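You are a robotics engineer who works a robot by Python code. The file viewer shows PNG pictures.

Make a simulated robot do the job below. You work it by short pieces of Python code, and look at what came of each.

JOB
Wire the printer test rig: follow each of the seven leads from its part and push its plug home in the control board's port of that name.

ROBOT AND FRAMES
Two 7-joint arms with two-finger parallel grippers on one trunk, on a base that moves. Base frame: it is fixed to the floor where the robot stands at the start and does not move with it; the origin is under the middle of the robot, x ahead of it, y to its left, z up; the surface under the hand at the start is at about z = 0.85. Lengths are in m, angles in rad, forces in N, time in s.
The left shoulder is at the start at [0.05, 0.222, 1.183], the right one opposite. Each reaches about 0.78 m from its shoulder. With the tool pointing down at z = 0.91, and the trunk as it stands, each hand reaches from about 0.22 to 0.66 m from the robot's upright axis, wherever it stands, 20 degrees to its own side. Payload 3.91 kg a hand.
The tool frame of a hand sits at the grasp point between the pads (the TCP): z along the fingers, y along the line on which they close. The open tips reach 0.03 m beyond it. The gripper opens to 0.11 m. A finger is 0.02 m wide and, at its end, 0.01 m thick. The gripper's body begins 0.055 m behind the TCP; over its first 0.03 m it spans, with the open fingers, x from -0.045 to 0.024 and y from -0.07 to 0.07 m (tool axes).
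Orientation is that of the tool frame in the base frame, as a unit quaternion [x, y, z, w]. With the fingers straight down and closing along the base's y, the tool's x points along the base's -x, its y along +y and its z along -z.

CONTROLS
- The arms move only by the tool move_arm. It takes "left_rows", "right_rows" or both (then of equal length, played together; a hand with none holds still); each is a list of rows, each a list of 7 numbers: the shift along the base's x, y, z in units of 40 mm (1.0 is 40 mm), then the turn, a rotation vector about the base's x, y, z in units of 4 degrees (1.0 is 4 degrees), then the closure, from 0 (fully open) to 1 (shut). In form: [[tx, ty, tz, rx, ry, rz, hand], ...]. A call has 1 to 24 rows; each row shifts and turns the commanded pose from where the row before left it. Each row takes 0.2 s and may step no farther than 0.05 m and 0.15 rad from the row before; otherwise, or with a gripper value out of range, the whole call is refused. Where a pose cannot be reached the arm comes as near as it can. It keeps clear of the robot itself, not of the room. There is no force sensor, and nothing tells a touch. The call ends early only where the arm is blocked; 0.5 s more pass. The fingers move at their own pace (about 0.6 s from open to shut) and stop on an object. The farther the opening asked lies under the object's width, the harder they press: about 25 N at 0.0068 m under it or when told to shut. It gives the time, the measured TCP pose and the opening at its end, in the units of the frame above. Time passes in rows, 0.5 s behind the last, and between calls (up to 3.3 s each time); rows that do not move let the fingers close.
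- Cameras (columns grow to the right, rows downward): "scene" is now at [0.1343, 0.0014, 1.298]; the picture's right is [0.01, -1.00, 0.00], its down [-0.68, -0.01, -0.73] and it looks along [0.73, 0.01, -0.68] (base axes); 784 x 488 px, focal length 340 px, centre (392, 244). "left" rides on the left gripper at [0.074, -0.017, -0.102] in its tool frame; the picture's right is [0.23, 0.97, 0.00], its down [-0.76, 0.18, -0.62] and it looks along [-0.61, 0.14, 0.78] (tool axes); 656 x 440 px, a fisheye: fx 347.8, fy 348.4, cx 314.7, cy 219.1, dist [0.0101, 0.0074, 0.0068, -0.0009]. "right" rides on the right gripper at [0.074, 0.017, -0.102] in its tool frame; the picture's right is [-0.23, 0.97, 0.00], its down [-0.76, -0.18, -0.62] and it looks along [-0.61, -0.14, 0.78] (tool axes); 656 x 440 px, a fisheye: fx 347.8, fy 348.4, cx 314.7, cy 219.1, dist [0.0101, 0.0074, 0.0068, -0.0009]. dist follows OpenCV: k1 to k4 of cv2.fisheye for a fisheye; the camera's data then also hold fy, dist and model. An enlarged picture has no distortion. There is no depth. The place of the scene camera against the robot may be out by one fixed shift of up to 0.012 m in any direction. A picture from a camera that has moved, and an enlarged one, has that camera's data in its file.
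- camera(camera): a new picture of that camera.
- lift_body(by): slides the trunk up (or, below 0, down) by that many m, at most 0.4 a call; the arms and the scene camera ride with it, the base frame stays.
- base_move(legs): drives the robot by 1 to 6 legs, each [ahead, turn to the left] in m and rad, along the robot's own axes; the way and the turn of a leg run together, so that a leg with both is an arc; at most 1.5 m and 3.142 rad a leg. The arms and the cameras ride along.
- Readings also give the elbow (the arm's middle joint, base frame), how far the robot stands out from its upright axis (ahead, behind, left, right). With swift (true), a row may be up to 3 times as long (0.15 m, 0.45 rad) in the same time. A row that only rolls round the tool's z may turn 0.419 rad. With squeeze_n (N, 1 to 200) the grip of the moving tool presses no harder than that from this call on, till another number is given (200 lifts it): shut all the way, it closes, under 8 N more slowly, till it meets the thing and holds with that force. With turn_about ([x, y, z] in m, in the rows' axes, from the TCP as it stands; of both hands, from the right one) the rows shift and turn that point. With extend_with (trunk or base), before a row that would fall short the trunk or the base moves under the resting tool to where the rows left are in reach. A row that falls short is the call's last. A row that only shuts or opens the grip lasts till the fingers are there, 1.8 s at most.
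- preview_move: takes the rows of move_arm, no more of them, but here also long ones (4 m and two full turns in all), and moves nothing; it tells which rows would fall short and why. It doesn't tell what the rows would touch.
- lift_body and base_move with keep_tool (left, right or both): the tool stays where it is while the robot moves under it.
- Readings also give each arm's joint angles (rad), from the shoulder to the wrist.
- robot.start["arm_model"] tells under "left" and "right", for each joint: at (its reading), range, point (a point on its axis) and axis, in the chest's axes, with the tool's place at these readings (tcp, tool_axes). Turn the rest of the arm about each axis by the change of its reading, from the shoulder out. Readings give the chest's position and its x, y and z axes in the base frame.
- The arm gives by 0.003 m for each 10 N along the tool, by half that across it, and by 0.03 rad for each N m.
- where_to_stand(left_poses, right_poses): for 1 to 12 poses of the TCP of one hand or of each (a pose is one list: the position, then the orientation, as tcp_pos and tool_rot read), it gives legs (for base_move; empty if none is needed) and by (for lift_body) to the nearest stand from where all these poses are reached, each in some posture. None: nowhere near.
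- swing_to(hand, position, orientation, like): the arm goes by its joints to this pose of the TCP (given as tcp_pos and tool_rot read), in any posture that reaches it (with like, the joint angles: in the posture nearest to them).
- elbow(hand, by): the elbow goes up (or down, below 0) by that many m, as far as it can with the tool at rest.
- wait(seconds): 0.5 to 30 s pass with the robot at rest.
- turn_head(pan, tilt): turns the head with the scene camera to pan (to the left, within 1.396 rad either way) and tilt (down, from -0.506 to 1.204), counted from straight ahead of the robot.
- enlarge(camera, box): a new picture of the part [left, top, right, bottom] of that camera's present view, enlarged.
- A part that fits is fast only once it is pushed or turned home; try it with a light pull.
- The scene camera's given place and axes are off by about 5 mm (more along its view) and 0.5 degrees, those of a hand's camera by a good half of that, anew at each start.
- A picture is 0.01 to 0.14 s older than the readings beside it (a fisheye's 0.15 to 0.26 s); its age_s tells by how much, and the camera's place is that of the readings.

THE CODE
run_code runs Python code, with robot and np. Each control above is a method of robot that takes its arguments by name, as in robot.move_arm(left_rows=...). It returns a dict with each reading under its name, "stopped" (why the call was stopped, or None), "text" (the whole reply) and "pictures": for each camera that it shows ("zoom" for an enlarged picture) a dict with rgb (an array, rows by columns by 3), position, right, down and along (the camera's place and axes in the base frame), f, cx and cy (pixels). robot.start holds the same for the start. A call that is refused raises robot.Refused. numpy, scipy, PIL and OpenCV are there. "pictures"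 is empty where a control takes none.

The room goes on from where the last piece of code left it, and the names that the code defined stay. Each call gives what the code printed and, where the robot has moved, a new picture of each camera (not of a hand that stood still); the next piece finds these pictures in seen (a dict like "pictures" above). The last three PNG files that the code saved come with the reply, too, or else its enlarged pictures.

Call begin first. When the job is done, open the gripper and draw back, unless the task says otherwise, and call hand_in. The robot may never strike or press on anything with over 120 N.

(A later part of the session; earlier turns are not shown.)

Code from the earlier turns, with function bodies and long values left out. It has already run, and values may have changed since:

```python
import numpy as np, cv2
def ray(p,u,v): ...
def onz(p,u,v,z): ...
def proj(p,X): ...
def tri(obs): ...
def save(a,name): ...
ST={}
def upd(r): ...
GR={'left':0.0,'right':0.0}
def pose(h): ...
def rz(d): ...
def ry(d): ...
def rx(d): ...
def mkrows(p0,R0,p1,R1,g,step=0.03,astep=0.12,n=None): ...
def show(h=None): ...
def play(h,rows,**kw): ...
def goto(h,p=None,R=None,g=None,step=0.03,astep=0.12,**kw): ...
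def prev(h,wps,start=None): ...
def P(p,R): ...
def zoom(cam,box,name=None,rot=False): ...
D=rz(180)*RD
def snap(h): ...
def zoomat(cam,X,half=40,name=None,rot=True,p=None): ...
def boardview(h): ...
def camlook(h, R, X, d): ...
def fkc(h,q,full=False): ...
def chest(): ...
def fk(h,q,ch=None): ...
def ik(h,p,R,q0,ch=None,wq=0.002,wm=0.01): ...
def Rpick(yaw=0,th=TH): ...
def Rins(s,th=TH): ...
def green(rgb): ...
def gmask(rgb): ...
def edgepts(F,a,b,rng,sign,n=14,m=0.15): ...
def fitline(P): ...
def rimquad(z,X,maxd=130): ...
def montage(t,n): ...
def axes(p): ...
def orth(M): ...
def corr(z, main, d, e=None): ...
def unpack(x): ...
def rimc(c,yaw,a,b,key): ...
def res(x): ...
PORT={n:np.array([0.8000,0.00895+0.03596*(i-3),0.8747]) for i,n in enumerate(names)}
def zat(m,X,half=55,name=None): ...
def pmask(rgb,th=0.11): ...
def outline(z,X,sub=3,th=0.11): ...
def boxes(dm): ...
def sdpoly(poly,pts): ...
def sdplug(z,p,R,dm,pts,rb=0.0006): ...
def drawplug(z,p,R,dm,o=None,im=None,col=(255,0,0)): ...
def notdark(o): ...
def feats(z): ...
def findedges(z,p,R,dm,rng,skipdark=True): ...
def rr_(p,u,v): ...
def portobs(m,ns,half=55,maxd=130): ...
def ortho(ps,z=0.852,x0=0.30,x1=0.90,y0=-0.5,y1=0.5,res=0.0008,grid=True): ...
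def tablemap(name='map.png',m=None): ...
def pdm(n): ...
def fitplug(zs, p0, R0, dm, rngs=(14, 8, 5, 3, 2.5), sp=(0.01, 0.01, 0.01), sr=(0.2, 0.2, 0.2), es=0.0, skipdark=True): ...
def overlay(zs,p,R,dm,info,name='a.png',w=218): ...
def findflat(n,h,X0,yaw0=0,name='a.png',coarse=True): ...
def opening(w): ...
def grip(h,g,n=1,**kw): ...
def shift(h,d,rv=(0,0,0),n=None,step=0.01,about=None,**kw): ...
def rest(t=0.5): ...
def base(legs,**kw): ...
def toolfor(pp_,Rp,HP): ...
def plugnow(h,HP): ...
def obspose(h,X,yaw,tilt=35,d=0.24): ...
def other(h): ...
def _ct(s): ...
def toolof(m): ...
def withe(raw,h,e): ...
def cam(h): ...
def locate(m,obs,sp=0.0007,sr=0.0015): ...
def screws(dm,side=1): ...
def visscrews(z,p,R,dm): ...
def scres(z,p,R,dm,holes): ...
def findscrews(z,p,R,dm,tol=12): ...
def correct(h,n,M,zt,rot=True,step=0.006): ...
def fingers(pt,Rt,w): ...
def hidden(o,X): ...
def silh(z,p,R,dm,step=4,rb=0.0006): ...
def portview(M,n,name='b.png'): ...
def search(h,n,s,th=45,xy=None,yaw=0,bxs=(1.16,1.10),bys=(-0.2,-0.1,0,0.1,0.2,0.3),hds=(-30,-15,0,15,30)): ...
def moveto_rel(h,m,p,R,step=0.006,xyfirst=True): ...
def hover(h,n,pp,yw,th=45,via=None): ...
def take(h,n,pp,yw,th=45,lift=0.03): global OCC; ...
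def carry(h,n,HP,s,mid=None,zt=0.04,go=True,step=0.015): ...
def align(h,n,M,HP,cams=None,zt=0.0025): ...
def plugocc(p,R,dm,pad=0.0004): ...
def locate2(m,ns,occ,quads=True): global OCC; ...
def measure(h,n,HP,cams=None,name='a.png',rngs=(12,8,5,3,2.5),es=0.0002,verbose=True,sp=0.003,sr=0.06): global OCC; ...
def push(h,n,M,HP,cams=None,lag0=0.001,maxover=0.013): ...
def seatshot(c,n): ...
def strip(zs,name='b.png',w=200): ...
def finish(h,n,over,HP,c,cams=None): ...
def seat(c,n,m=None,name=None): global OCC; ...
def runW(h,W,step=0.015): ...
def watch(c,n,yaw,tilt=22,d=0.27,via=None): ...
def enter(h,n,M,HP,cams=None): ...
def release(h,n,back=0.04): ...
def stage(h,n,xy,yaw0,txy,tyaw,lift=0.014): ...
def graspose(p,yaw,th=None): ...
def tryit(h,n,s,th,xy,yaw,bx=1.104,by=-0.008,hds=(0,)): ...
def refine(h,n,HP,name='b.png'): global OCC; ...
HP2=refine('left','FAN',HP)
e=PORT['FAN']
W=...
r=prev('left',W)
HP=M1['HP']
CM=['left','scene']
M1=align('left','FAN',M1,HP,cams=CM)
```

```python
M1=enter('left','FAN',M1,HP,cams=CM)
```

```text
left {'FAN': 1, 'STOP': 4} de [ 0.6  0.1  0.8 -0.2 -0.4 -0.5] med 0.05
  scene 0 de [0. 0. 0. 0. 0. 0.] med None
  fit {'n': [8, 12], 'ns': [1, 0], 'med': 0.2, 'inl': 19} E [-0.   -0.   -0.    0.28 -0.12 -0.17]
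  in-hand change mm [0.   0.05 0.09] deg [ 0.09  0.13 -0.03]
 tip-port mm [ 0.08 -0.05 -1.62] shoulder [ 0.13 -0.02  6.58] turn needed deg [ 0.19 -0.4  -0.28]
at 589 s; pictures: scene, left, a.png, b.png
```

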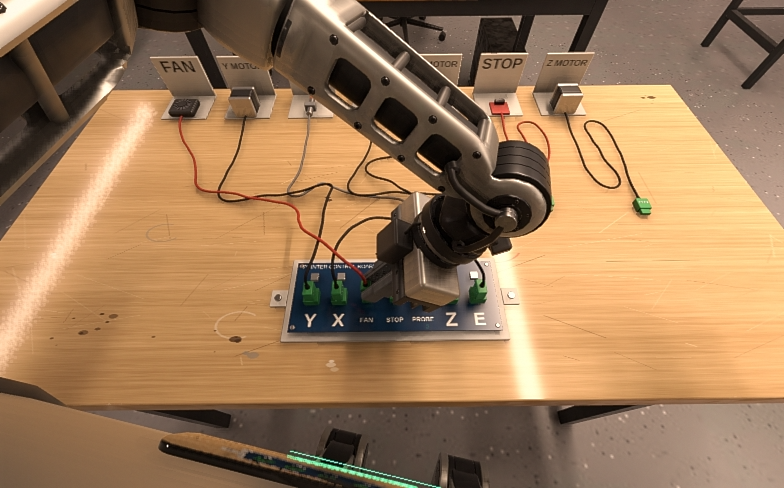

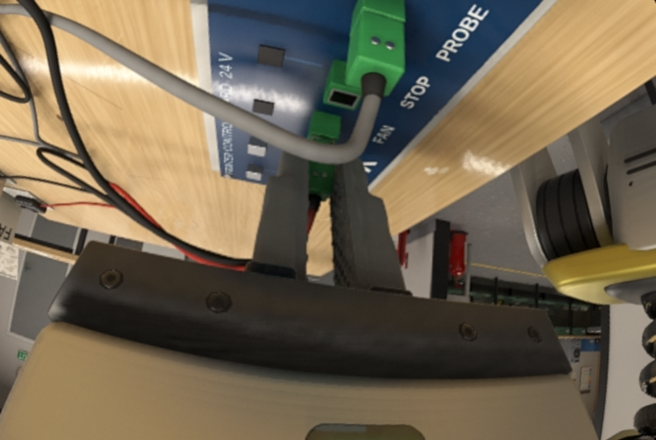

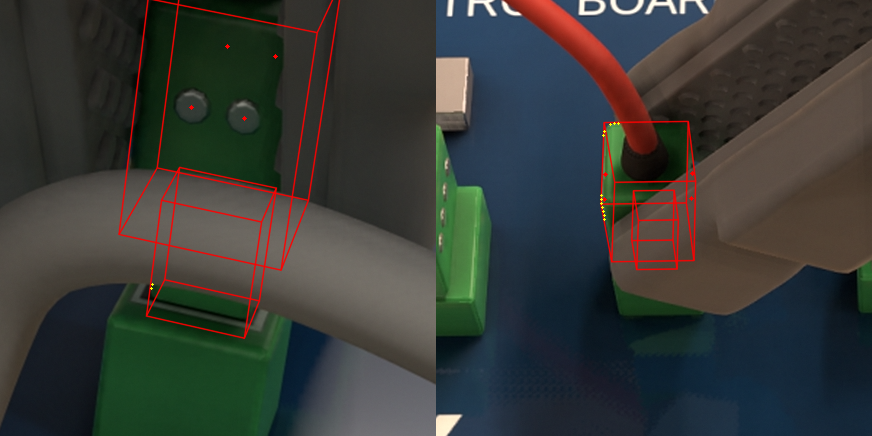

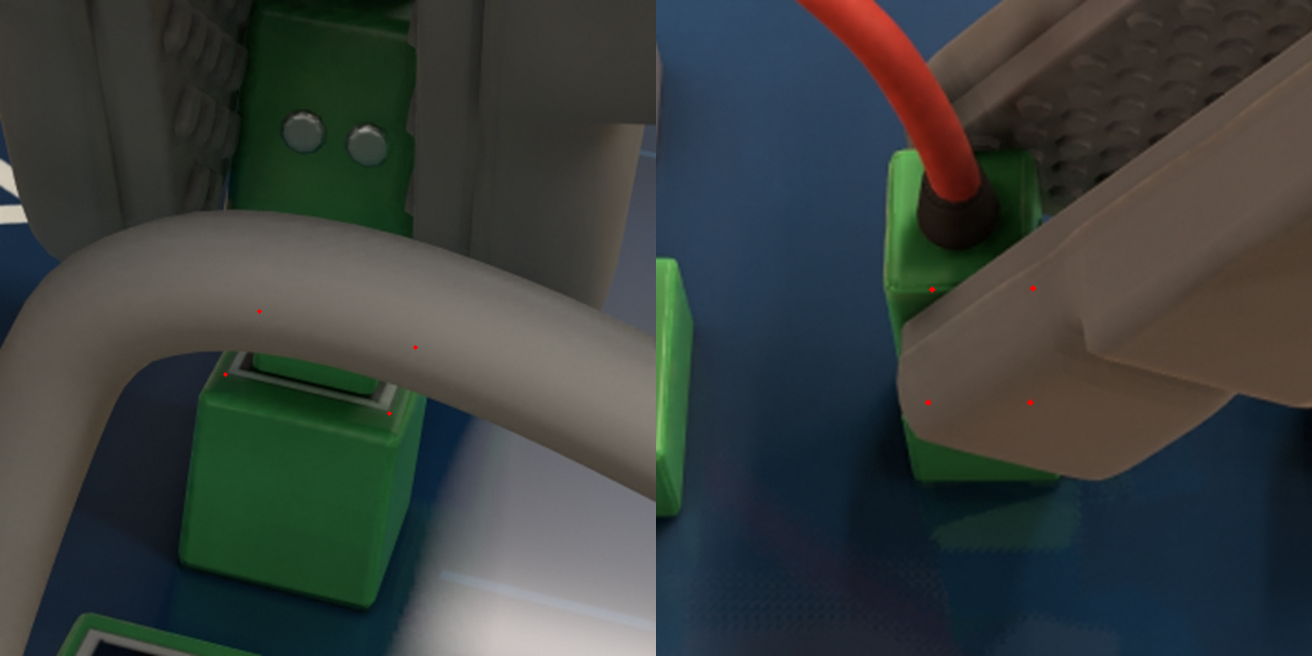

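```python
M1,over=push('left','FAN',M1,HP,cams=CM)
if M1['p'][2]-PORT['FAN'][2]<0.0009: finish('left','FAN',over-0.0008,HP,'left',cams=CM)
```

```text
tip-port mm [-0.05 -0.25 -4.33] shoulder [ 0.06 -0.16  3.87] turn needed deg [ 0.63 -0.71 -0.46]
   over-travel mm 3.3 slip [-0.1 -0.   0.2] 0.4
 tip-port mm [-0.12 -0.3  -8.16] shoulder [-0.02 -0.22  0.04] turn needed deg [ 0.57 -0.72 -0.46]
   over-travel mm 2.5 slip [-0.  -0.1  0. ] 0.4
 tip-port mm [-0.04 -0.22 -8.35] shoulder [ 0.03 -0.12 -0.15] turn needed deg [ 0.71 -0.48 -0.42]
 tip-port mm [-0.07 -0.29 -8.45] shoulder [ 0.   -0.26 -0.25] turn needed deg [ 0.19 -0.48 -0.37]
at 598 s; pictures: scene, left, a.png, b.png
```

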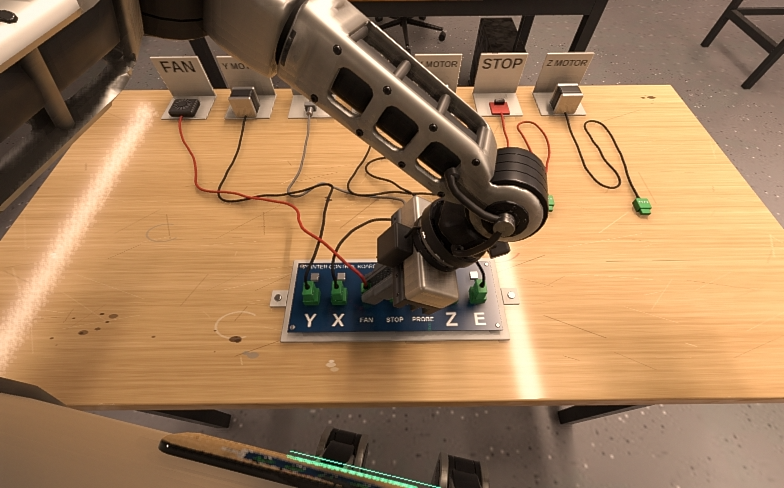

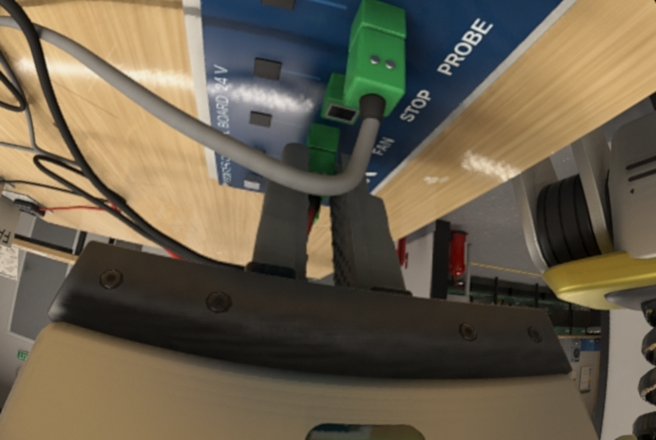

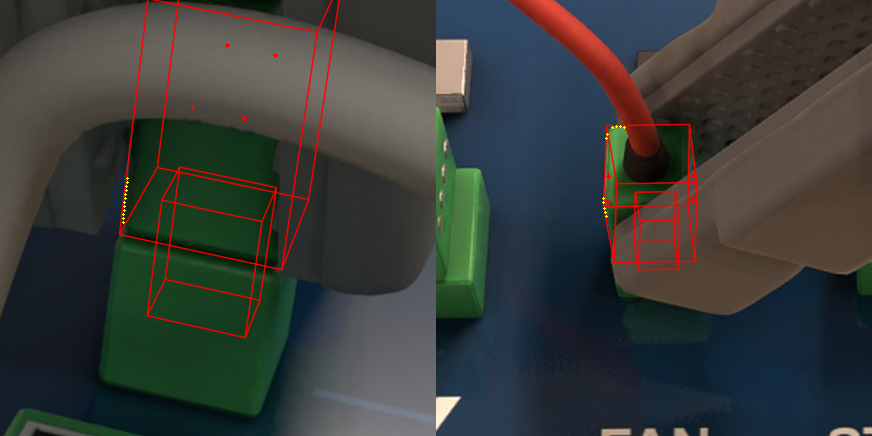

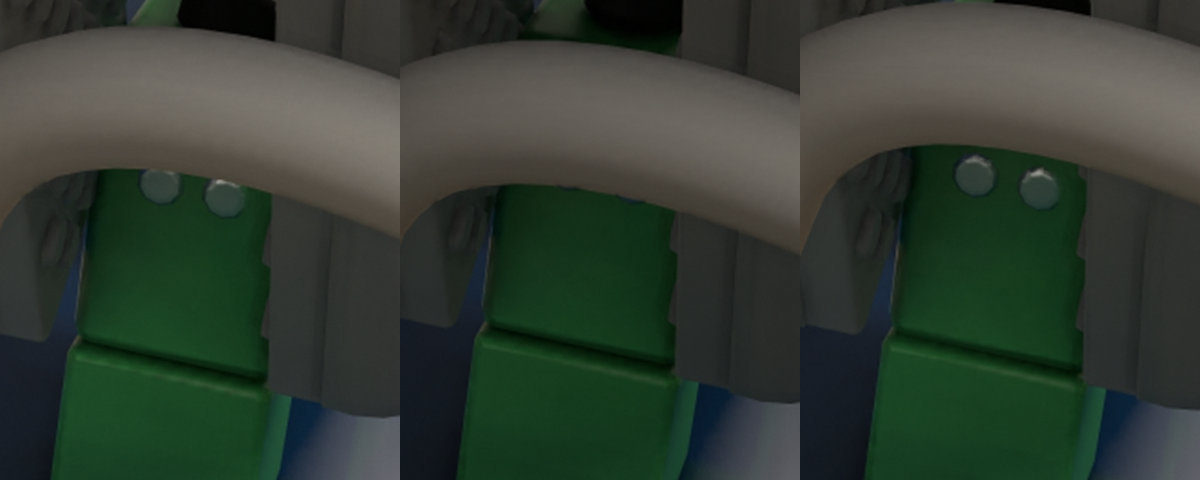

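```python
release('left','FAN')
m=seat('left','FAN',name='a.png')
runW('left',[([0.79,0.0,1.06],rz(80)*ry(20)*D),([0.72,-0.15,1.12],rz(40)*D),([0.69,-0.23,1.14],rz(15)*D)],0.03)
p_,R_=pose('left'); q0=np.array(ST['left_joint angles']); qf=q0+[0,0,0,0,np.pi,-2*q0[5],np.pi]
Rs=rz(-20)*D; q,e,mg=ik('left',p_,Rs,qf); print(q,e,mg)
try:
    r=upd(robot.swing_to(hand='left',position=list(map(float,p_)),orientation=list(map(float,Rs.as_quat())),like=list(map(float,q)))); print(r['stopped'])
except robot.Refused as ex: print('refused',ex)
base([[0,np.radians(16)]])
upd(robot.turn_head(pan=-0.07,tilt=1.0)); rest(); show()
tablemap();
```

```text
FAN seat mm [0.02 0.   0.13] {'n': [59], 'ns': [2], 'med': 0.49, 'inl': 53}
every row is in reach
[ 2.3719  1.1956 -2.0057  2.0101  1.9571 -1.7428  0.645 ] 1.1856701789224489e-05 0.2643566149638521
None
base None [1.1016, -0.0048, -3.07]
left p [ 0.7676 -0.3338  1.1394] z [-0.002   0.0001 -1.    ] y [-0.072  -0.9974  0.0001] w 0.024 q [ 2.37  1.2  -1.99  2.01  1.96 -1.75  0.65] elb [0.9896, -0.5055, 1.2688]
right p [0.7307 0.33   1.0797] z [-0.0003  0.002  -1.    ] y [ 0.2811 -0.9597 -0.002 ] w 0.0805 q [ 1.53  1.42 -1.23  2.05  1.71 -1.84  0.44] elb [0.9513, 0.5004, 1.1894]
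at 617 s; pictures: scene, right, left, a.png, map.png
```

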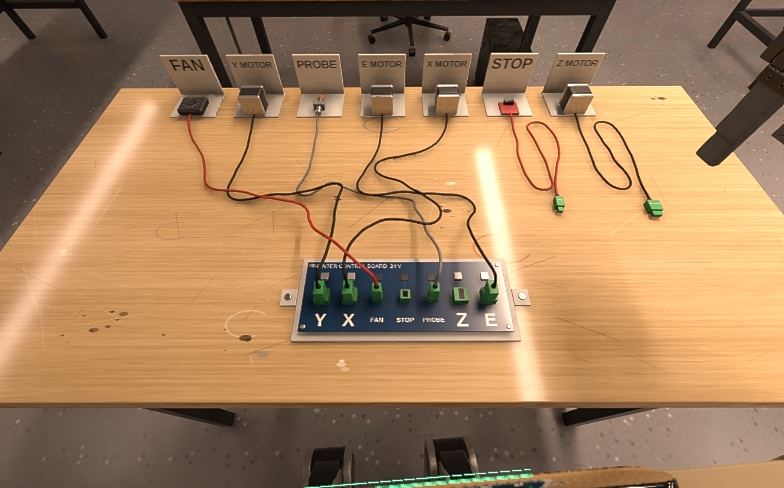

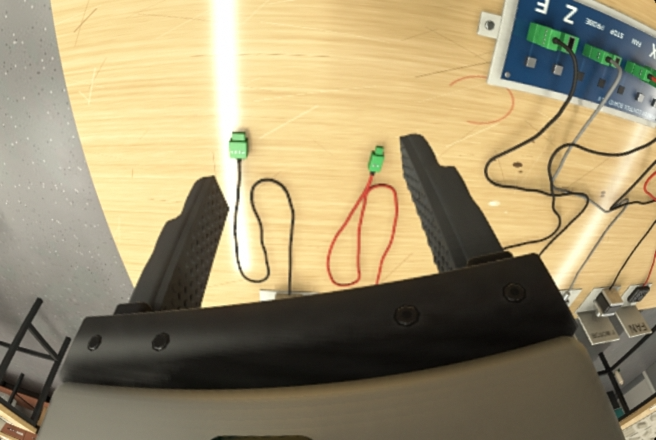

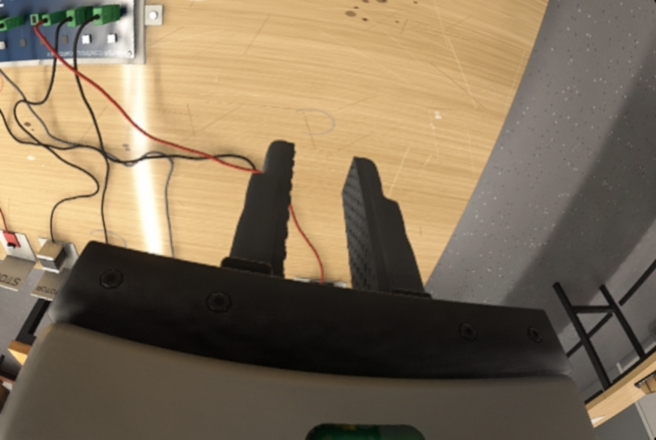

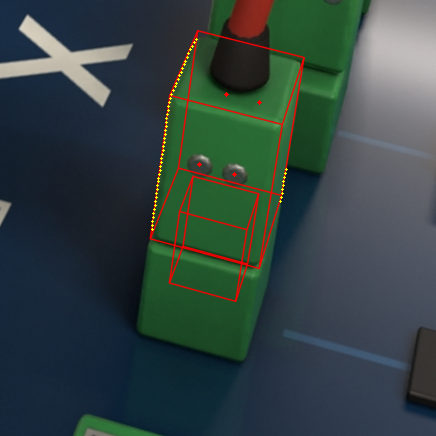

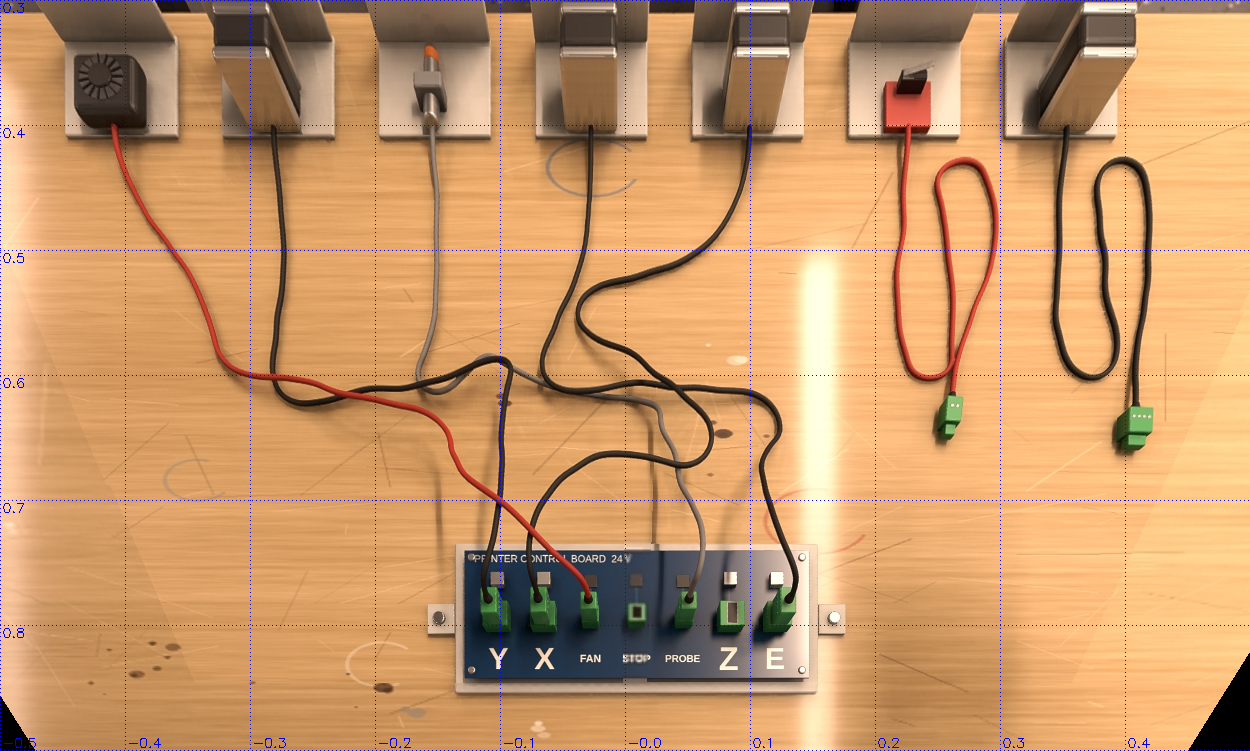

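```python
tryit('right','STOP',1,31,(0.735,0.235),-22,bx=1.1016,by=-0.005,hds=(4,))
pp,yw=stage('right','STOP',[0.6434,0.2567],-6,[0.738,0.235],-28)
```

```text
right STOP (0.735, 0.235) -22 hd 4 pick 0.000 0.19 [ 1.4  0.7 -2.1  1.   2.5 -1.8  0.6] ins 0.000 0.21 [ 1.2  0.9 -1.7  2.3  1.2 -0.9 -0. ]
every row is in reach
STOP plug [0.6437 0.2562 0.8551] yaw,pitch,roll [-5.724  -0.0228 -0.467 ] {'n': [159], 'ns': [2], 'med': 0.17, 'inl': 149}
width 0.0119
STOP plug [0.7364 0.2352 0.855 ] yaw,pitch,roll [-22.5025  -0.146    0.0927] {'n': [161], 'ns': [2], 'med': 0.14, 'inl': 153}
at 633 s; pictures: scene, right, b.png, a.png
```

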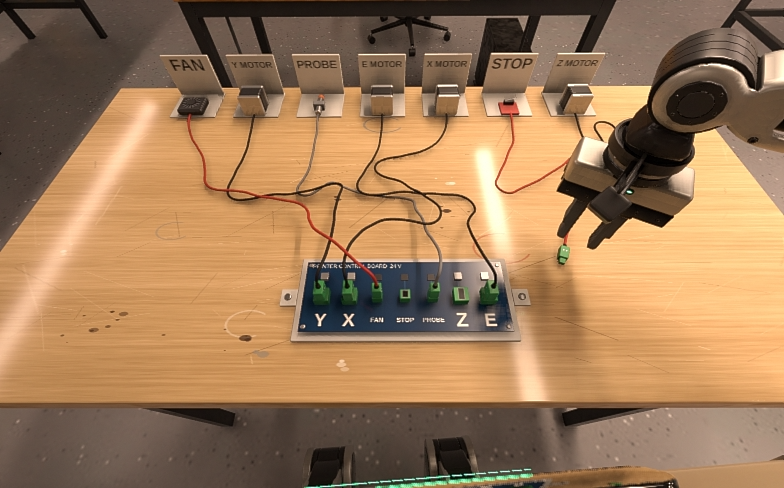

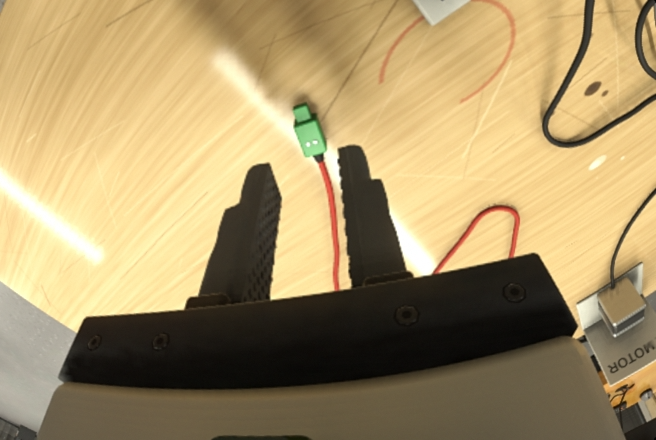

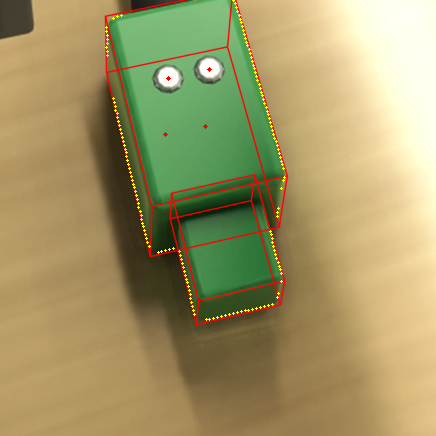

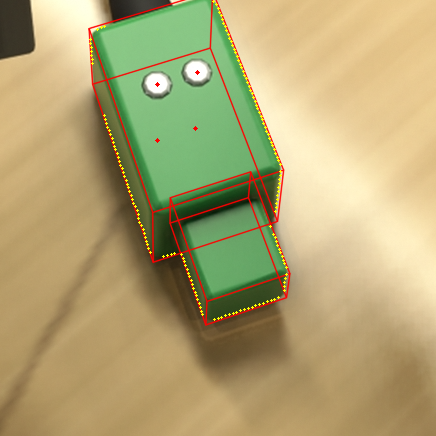

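```python
shift('right',[0,0,0.04],step=0.02)
GR['left']=opening(0.08)
runW('left',[([0.74,-0.2,1.08],rz(-50)*ry(15)*D),([0.72,-0.02,1.02],rz(-90)*ry(30)*D)],0.03)
pp,yw=hover('right','STOP',pp,yw,31,via=([0.715,0.245,1.0],rz(-22)*ry(-25)*D))
ml=cam('left'); zat(ml,[0.65,0.27,0.89],90,'b.png');
```

```text
every row is in reach
every row is in reach
STOP plug [0.7374 0.2355 0.8556] yaw,pitch,roll [-22.3223  -0.3705  -0.045 ] {'n': [152], 'ns': [2], 'med': 0.2, 'inl': 135}
STOP plug [0.7383 0.2345 0.8557] yaw,pitch,roll [-22.5477  -0.0061  -0.6309] {'n': [172], 'ns': [2], 'med': 0.25, 'inl': 153}
right p [0.7059 0.2472 0.8902] z [ 0.7942 -0.323  -0.5147] y [-0.38   -0.925  -0.0057] w 0.0299 q [ 1.16  0.75 -1.55  1.02  2.14 -1.97  0.77] elb [0.8122, 0.3876, 1.096]
at 647 s; pictures: scene, right, left, a.png, b.png
```

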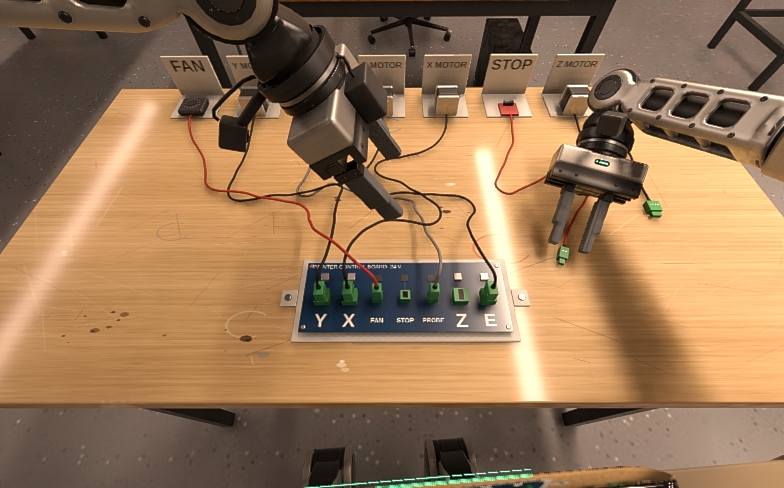

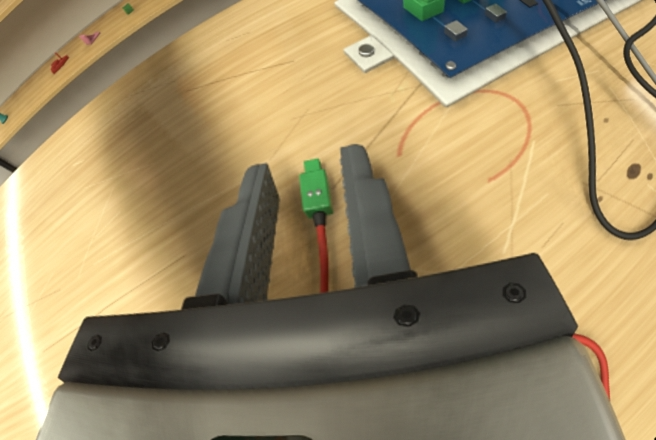

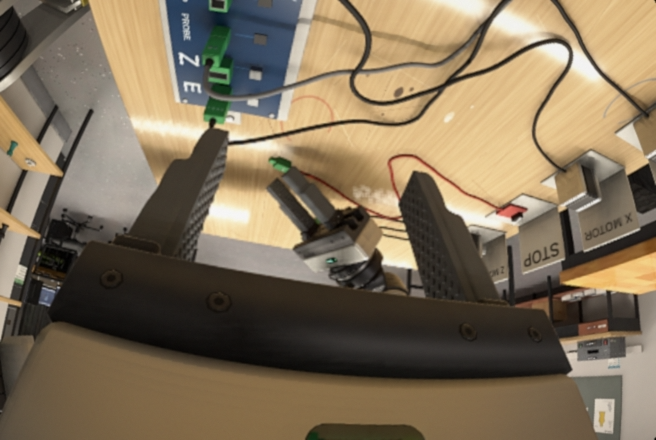

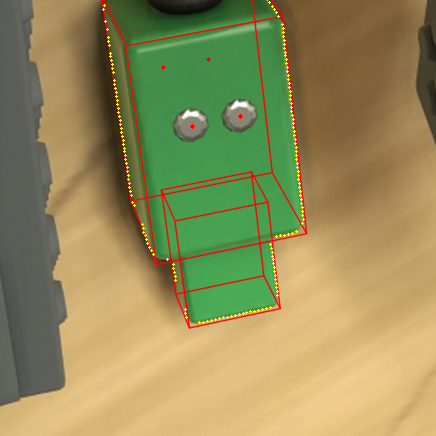

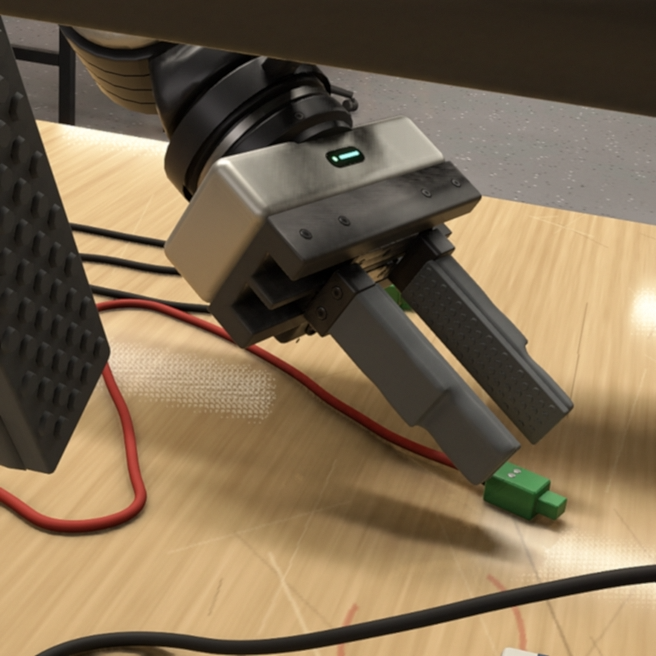

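```python
r=upd(robot.elbow(hand='right',by=0.04)); print(r['stopped']); rest(); show('right')
pp,yw=findflat('STOP','right',pp,yw,coarse=False)
HP=take('right','STOP',pp,yw,31)
```

```text
None
right p [0.706  0.2471 0.8901] z [ 0.7942 -0.323  -0.5147] y [-0.38   -0.925  -0.0057] w 0.0299 q [ 1.37  0.72 -1.97  1.03  2.38 -1.85  0.66] elb [0.7973, 0.3781, 1.1309]
STOP plug [0.7384 0.2343 0.8557] yaw,pitch,roll [-22.5461   0.0147  -0.6885] {'n': [170], 'ns': [2], 'med': 0.25, 'inl': 153}
width 0.0118
in hand [ 0.0017 -0.0003  0.0398] vs plan mm [ 0.7674 -0.315  -0.1175] [0.9204 0.2974 0.0023] {'n': [64], 'ns': [2], 'med': 0.12, 'inl': 63}
at 653 s; pictures: scene, right, a.png
```

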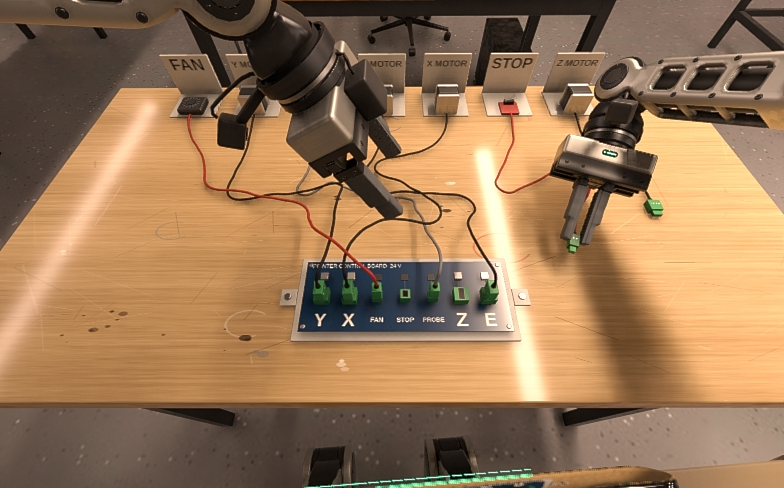

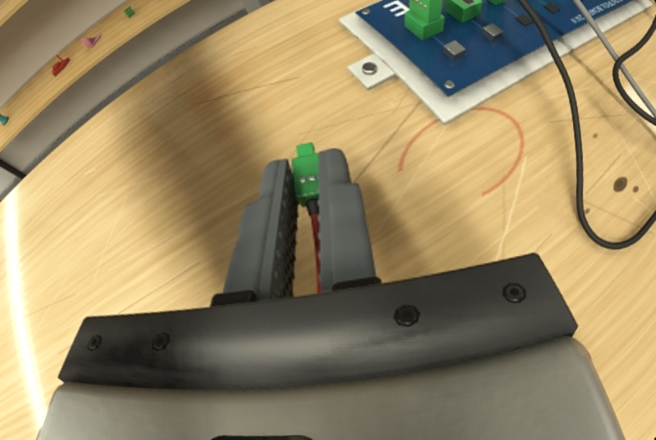

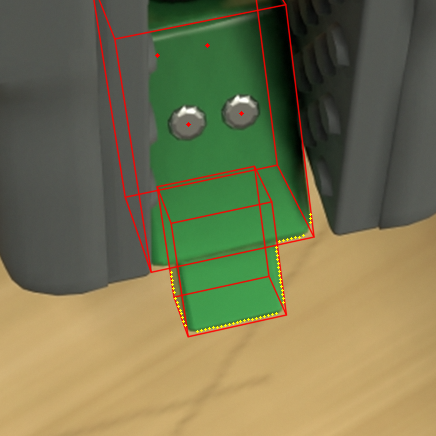

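```python
e=PORT['STOP']
if watch('left','STOP',-142,14,0.31):
    W=[toolfor([0.74,0.23,0.95],rz(-12)*ry(22),HP),toolfor([0.76,0.14,0.97],rz(30)*ry(52),HP),toolfor([0.79,0.05,0.97],rz(75)*ry(80),HP),toolfor(e+[0,0,0.085],rz(90)*ry(90),HP),toolfor(e+[0,0,0.045],rz(90)*ry(90),HP)]
    r=prev('right',W+[toolfor(e-[0,0,0.008],rz(90)*ry(90),HP)])
    if 'every row' in r['text'] and runW('right',W):
        show(); M1=measure('right','STOP',HP)
```

```text
every row is in reach
every row is in reach
every row is in reach
left p [ 0.7139 -0.0799  1.0135] z [ 0.1854  0.1504 -0.9711] y [-0.619   0.7854  0.0035] w 0.0799 q [ 1.76  0.47 -1.76  1.74  1.95 -1.38 -1.34] elb [0.809, -0.3661, 1.2331]
right p [0.7985 0.0277 0.9537] z [ 0.0179 -0.5199 -0.854 ] y [0.9998 0.01   0.0148] w 0.0118 q [ 1.52  0.85 -1.81  2.34  1.36 -0.85 -0.  ] elb [0.8128, 0.4104, 1.1713]
  right {'STOP': 4} de [ 1.2 -0.2 -0.1  0.  -0.8  0.5] med 0.11
  left {'STOP': 4, 'Z': 4} de [-0.1 -0.6  0.5  0.5 -0.5 -0.4] med 0.1
  fit {'n': [37, 69], 'ns': [2, 2], 'med': 0.26, 'inl': 83} E [-0.08  0.01 -0.04  0.08 -0.01  0.04]
  in-hand change mm [ 0.36  0.34 -0.69] deg [-0.28  0.01  0.52]
 tip-port mm [ 0.67  0.22 36.43] shoulder [ 0.58  0.23 44.63] turn needed deg [0.03 0.69 0.14]
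at 667 s; pictures: scene, right, left, a.png
```

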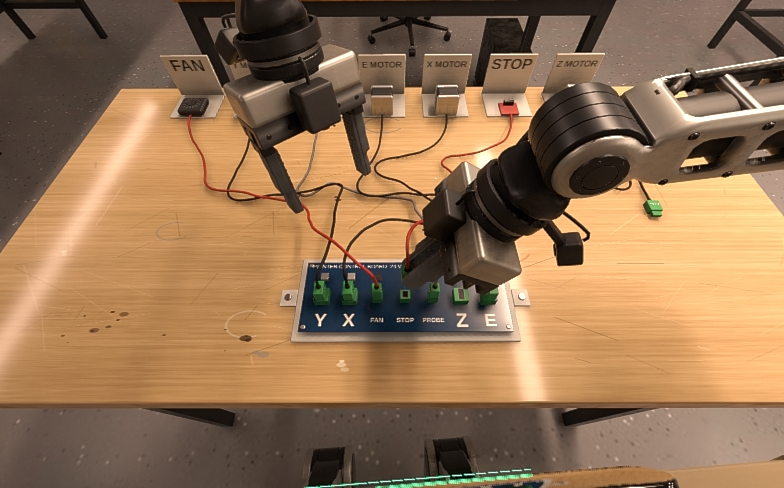

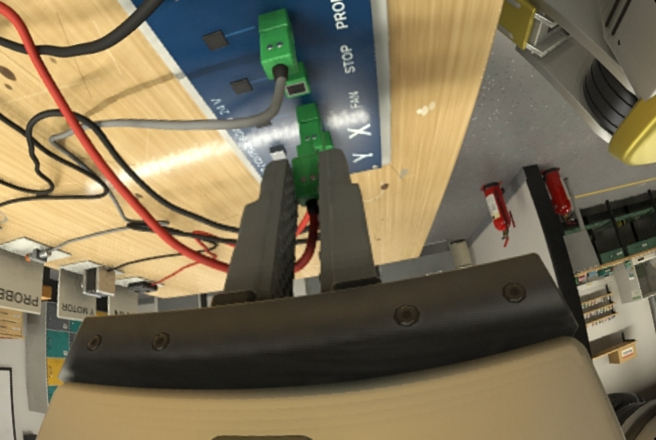

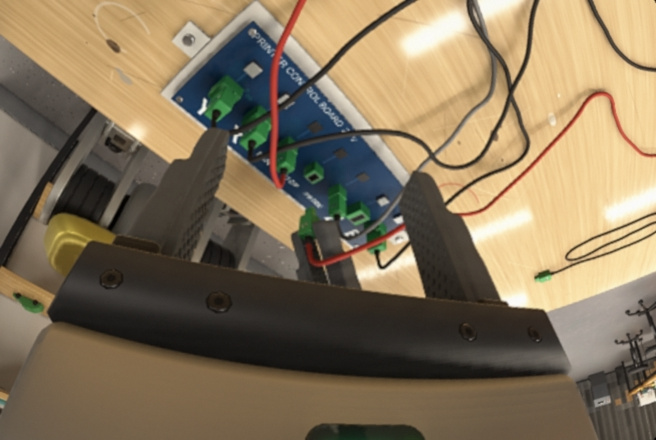

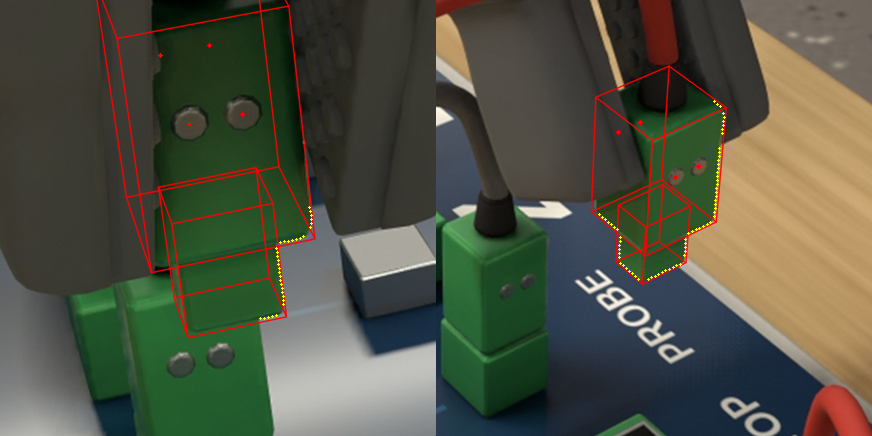

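```python
HP=M1['HP']
correct('right','STOP',M1,0.016); M1=measure('right','STOP',HP,sp=0.001,sr=0.015)
M1=align('right','STOP',M1,HP)
zat(cam('right'),[0.79,0.04,0.915],110,'c.png');
```

```text
right {'STOP': 3} de [ 0.4 -0.5  0.7 -0.7 -0.2  0.3] med 0.04
  left {'STOP': 4, 'Z': 4} de [-0.1 -0.6  0.5  0.5 -0.5 -0.4] med 0.12
  fit {'n': [37, 59], 'ns': [2, 2], 'med': 0.2, 'inl': 83} E [-0.01  0.01 -0.01  0.01  0.01  0.02]
  in-hand change mm [ 0.31  0.02 -0.54] deg [ 0.07 -0.32 -0.18]
 tip-port mm [-0.81 -0.13 16.7 ] shoulder [-0.8  -0.08 24.9 ] turn needed deg [ 0.35 -0.04  0.02]
  right {'STOP': 1, 'Z': 4} de [ 0.7  0.2  0.  -0.7 -0.4 -1.7] med 0.07
  left {'STOP': 2, 'Z': 2} de [ 0.2 -0.2  0.2  0.3 -0.3 -0.3] med 0.16
  fit {'n': [51, 54], 'ns': [2, 2], 'med': 0.12, 'inl': 97} E [ 0.01 -0.02 -0.01 -0.02  0.02  0.  ]
  in-hand change mm [ 0.   -0.13  0.11] deg [ 0.25 -0.12 -0.02]
 tip-port mm [0.15 0.11 3.38] shoulder [ 0.25  0.07 11.58] turn needed deg [-0.28 -0.64  0.35]
at 670 s; pictures: scene, right, a.png, b.png, c.png
```

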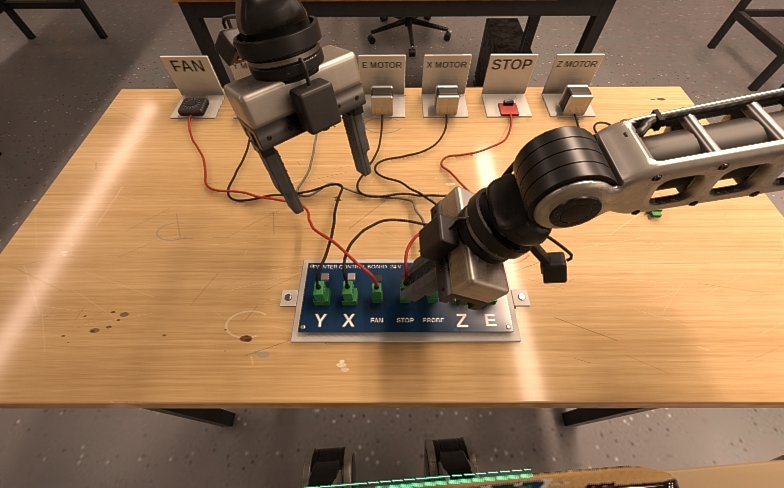

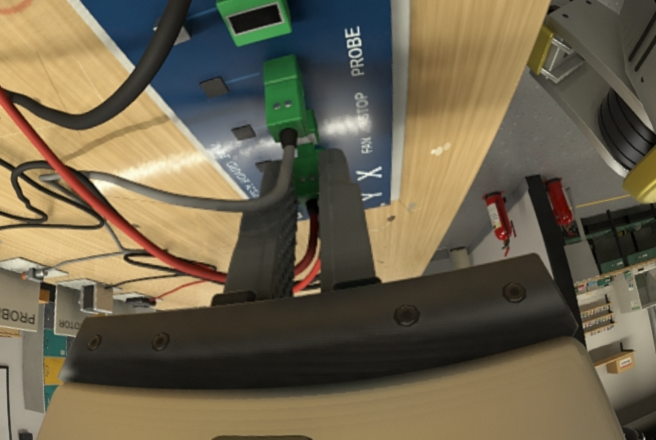

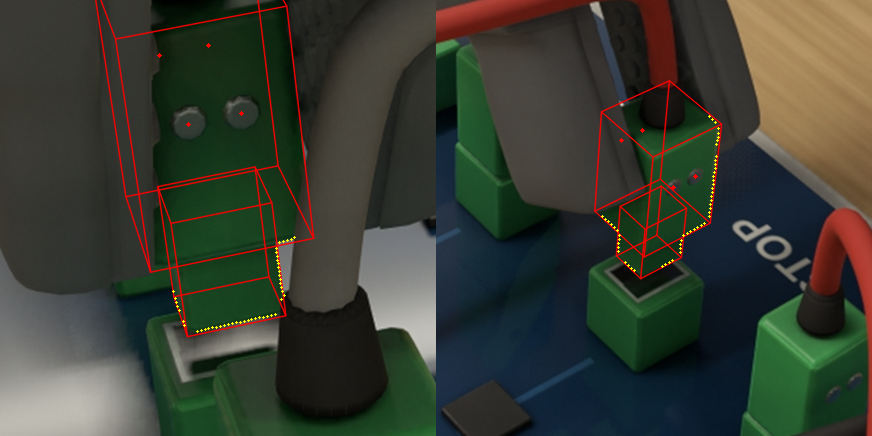

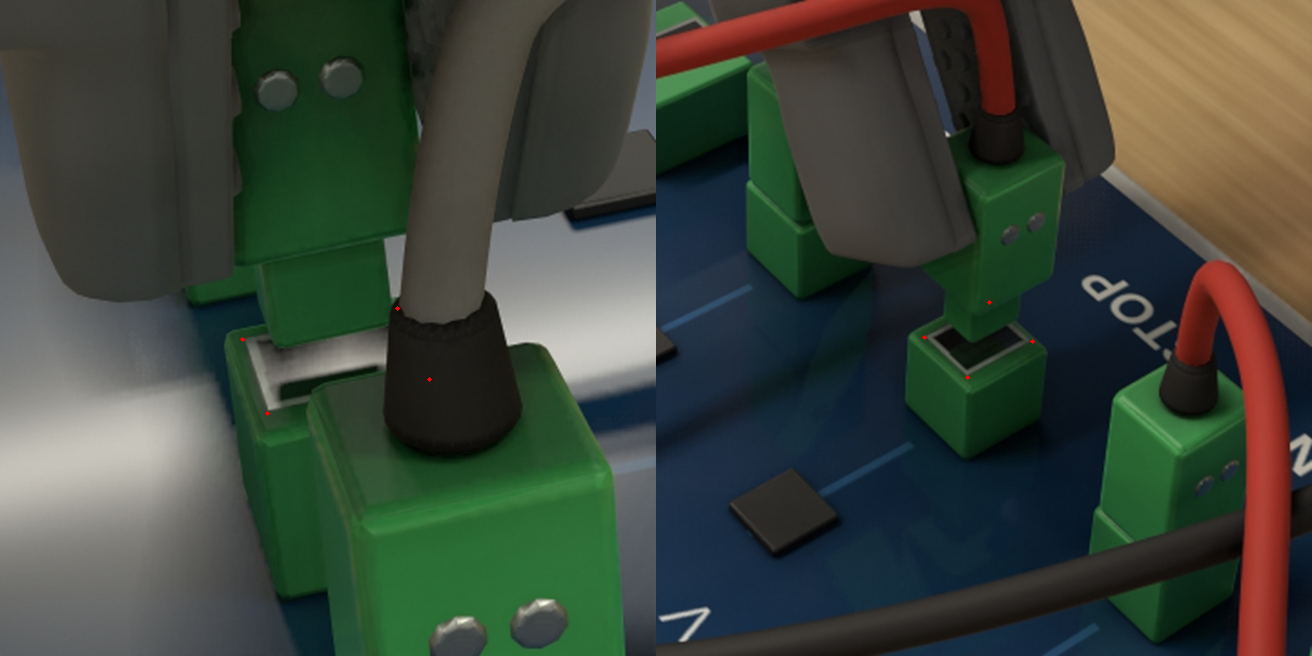

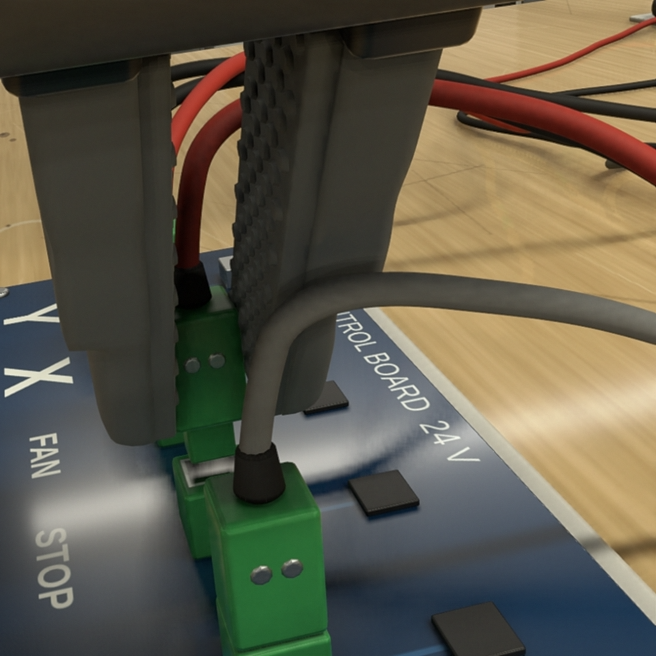

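```python
M1=enter('right','STOP',M1,HP)
e=M1['tip']-PORT['STOP']
if e[2]<-0.001 and np.abs(e[:2]).max()<0.0008:
    M1,over=push('right','STOP',M1,HP)
zat(cam('right'),[0.79,0.04,0.905],110,'c.png');
```

```text
right {'STOP': 1, 'Z': 4} de [ 0.4  0.5  0.5 -0.7 -0.3 -0.3] med 0.08
  left {'STOP': 2, 'Z': 1} de [ 0.2 -0.2  0.2  0.2 -0.3 -0.3] med 0.05
  fit {'n': [8, 36], 'ns': [0, 2], 'med': 0.17, 'inl': 37} E [ 0.04 -0.01  0.01 -0.04  0.01 -0.02]
  in-hand change mm [ 0.05 -0.13  0.17] deg [-0.06 -0.05 -0.13]
 tip-port mm [-0.03  0.11 -0.76] shoulder [0.04 0.07 7.44] turn needed deg [-0.29 -0.49  0.1 ]
at 671 s; pictures: scene, right, a.png, b.png, c.png
```

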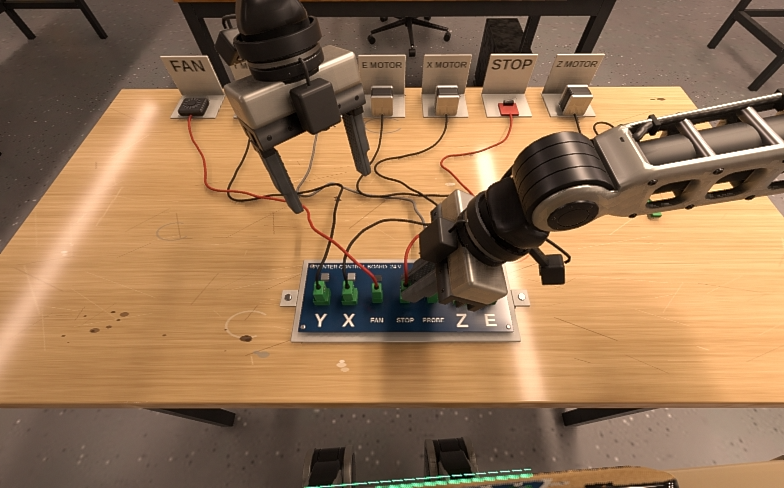

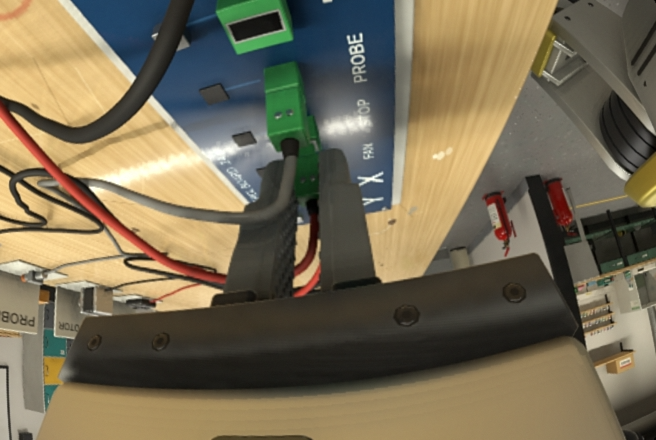

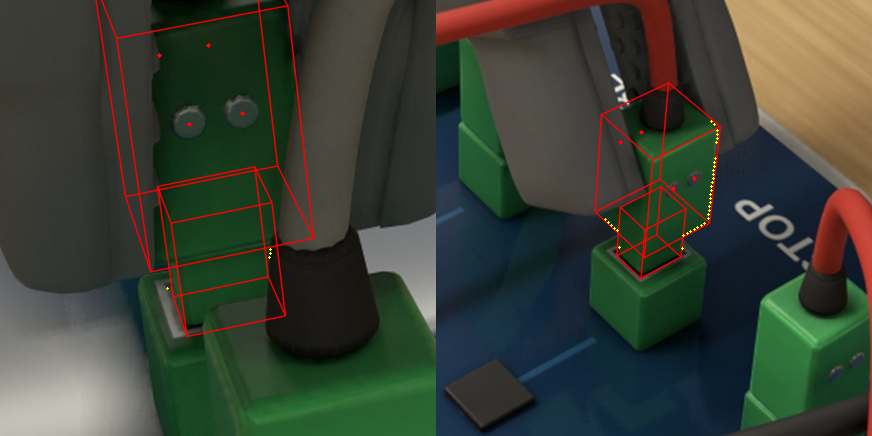

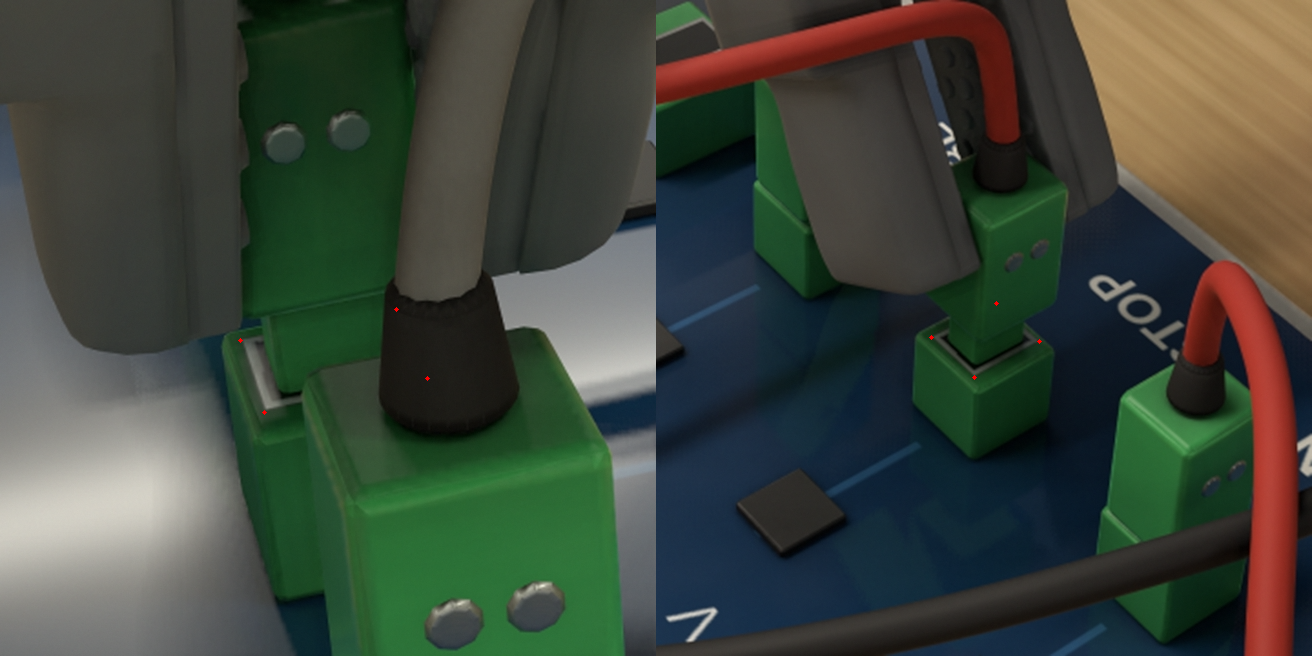

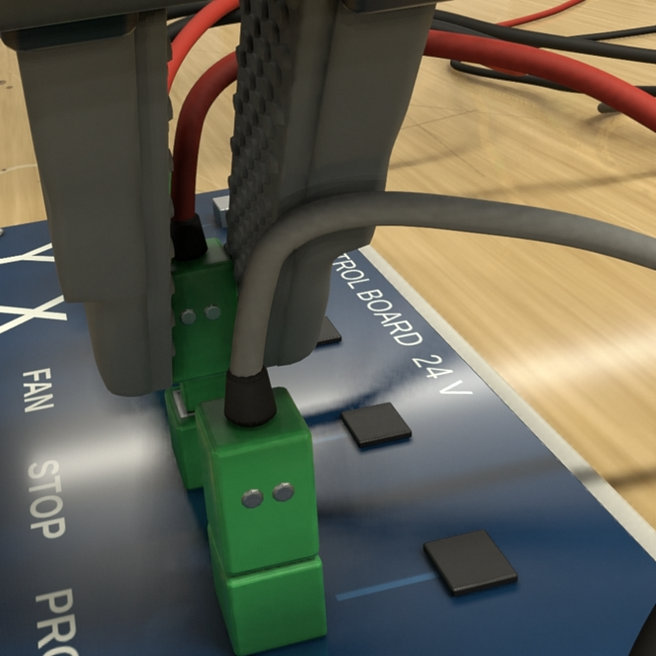

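```python
M1,over=push('right','STOP',M1,HP,lag0=0.0015,maxover=0.008)
zat(cam('right'),[0.79,0.04,0.905],110,'c.png');
```

```text
tip-port mm [-0.04  0.29 -3.33] shoulder [0.05 0.28 4.87] turn needed deg [-0.09 -0.66  0.16]
   over-travel mm 3.9 slip [ 0.2 -0.2 -0. ] 0.1
 tip-port mm [ 0.03  0.01 -5.84] shoulder [0.12 0.01 2.36] turn needed deg [ 0.03 -0.62  0.3 ]
   over-travel mm 4.4 slip [ 0.  -0.   0.2] 0.1
 tip-port mm [ 0.02  0.01 -8.13] shoulder [0.09 0.01 0.07] turn needed deg [ 0.01 -0.5   0.14]
   over-travel mm 5.1 slip [-0.  -0.1  0.2] 0.1
at 676 s; pictures: scene, right, a.png, b.png, c.png
```

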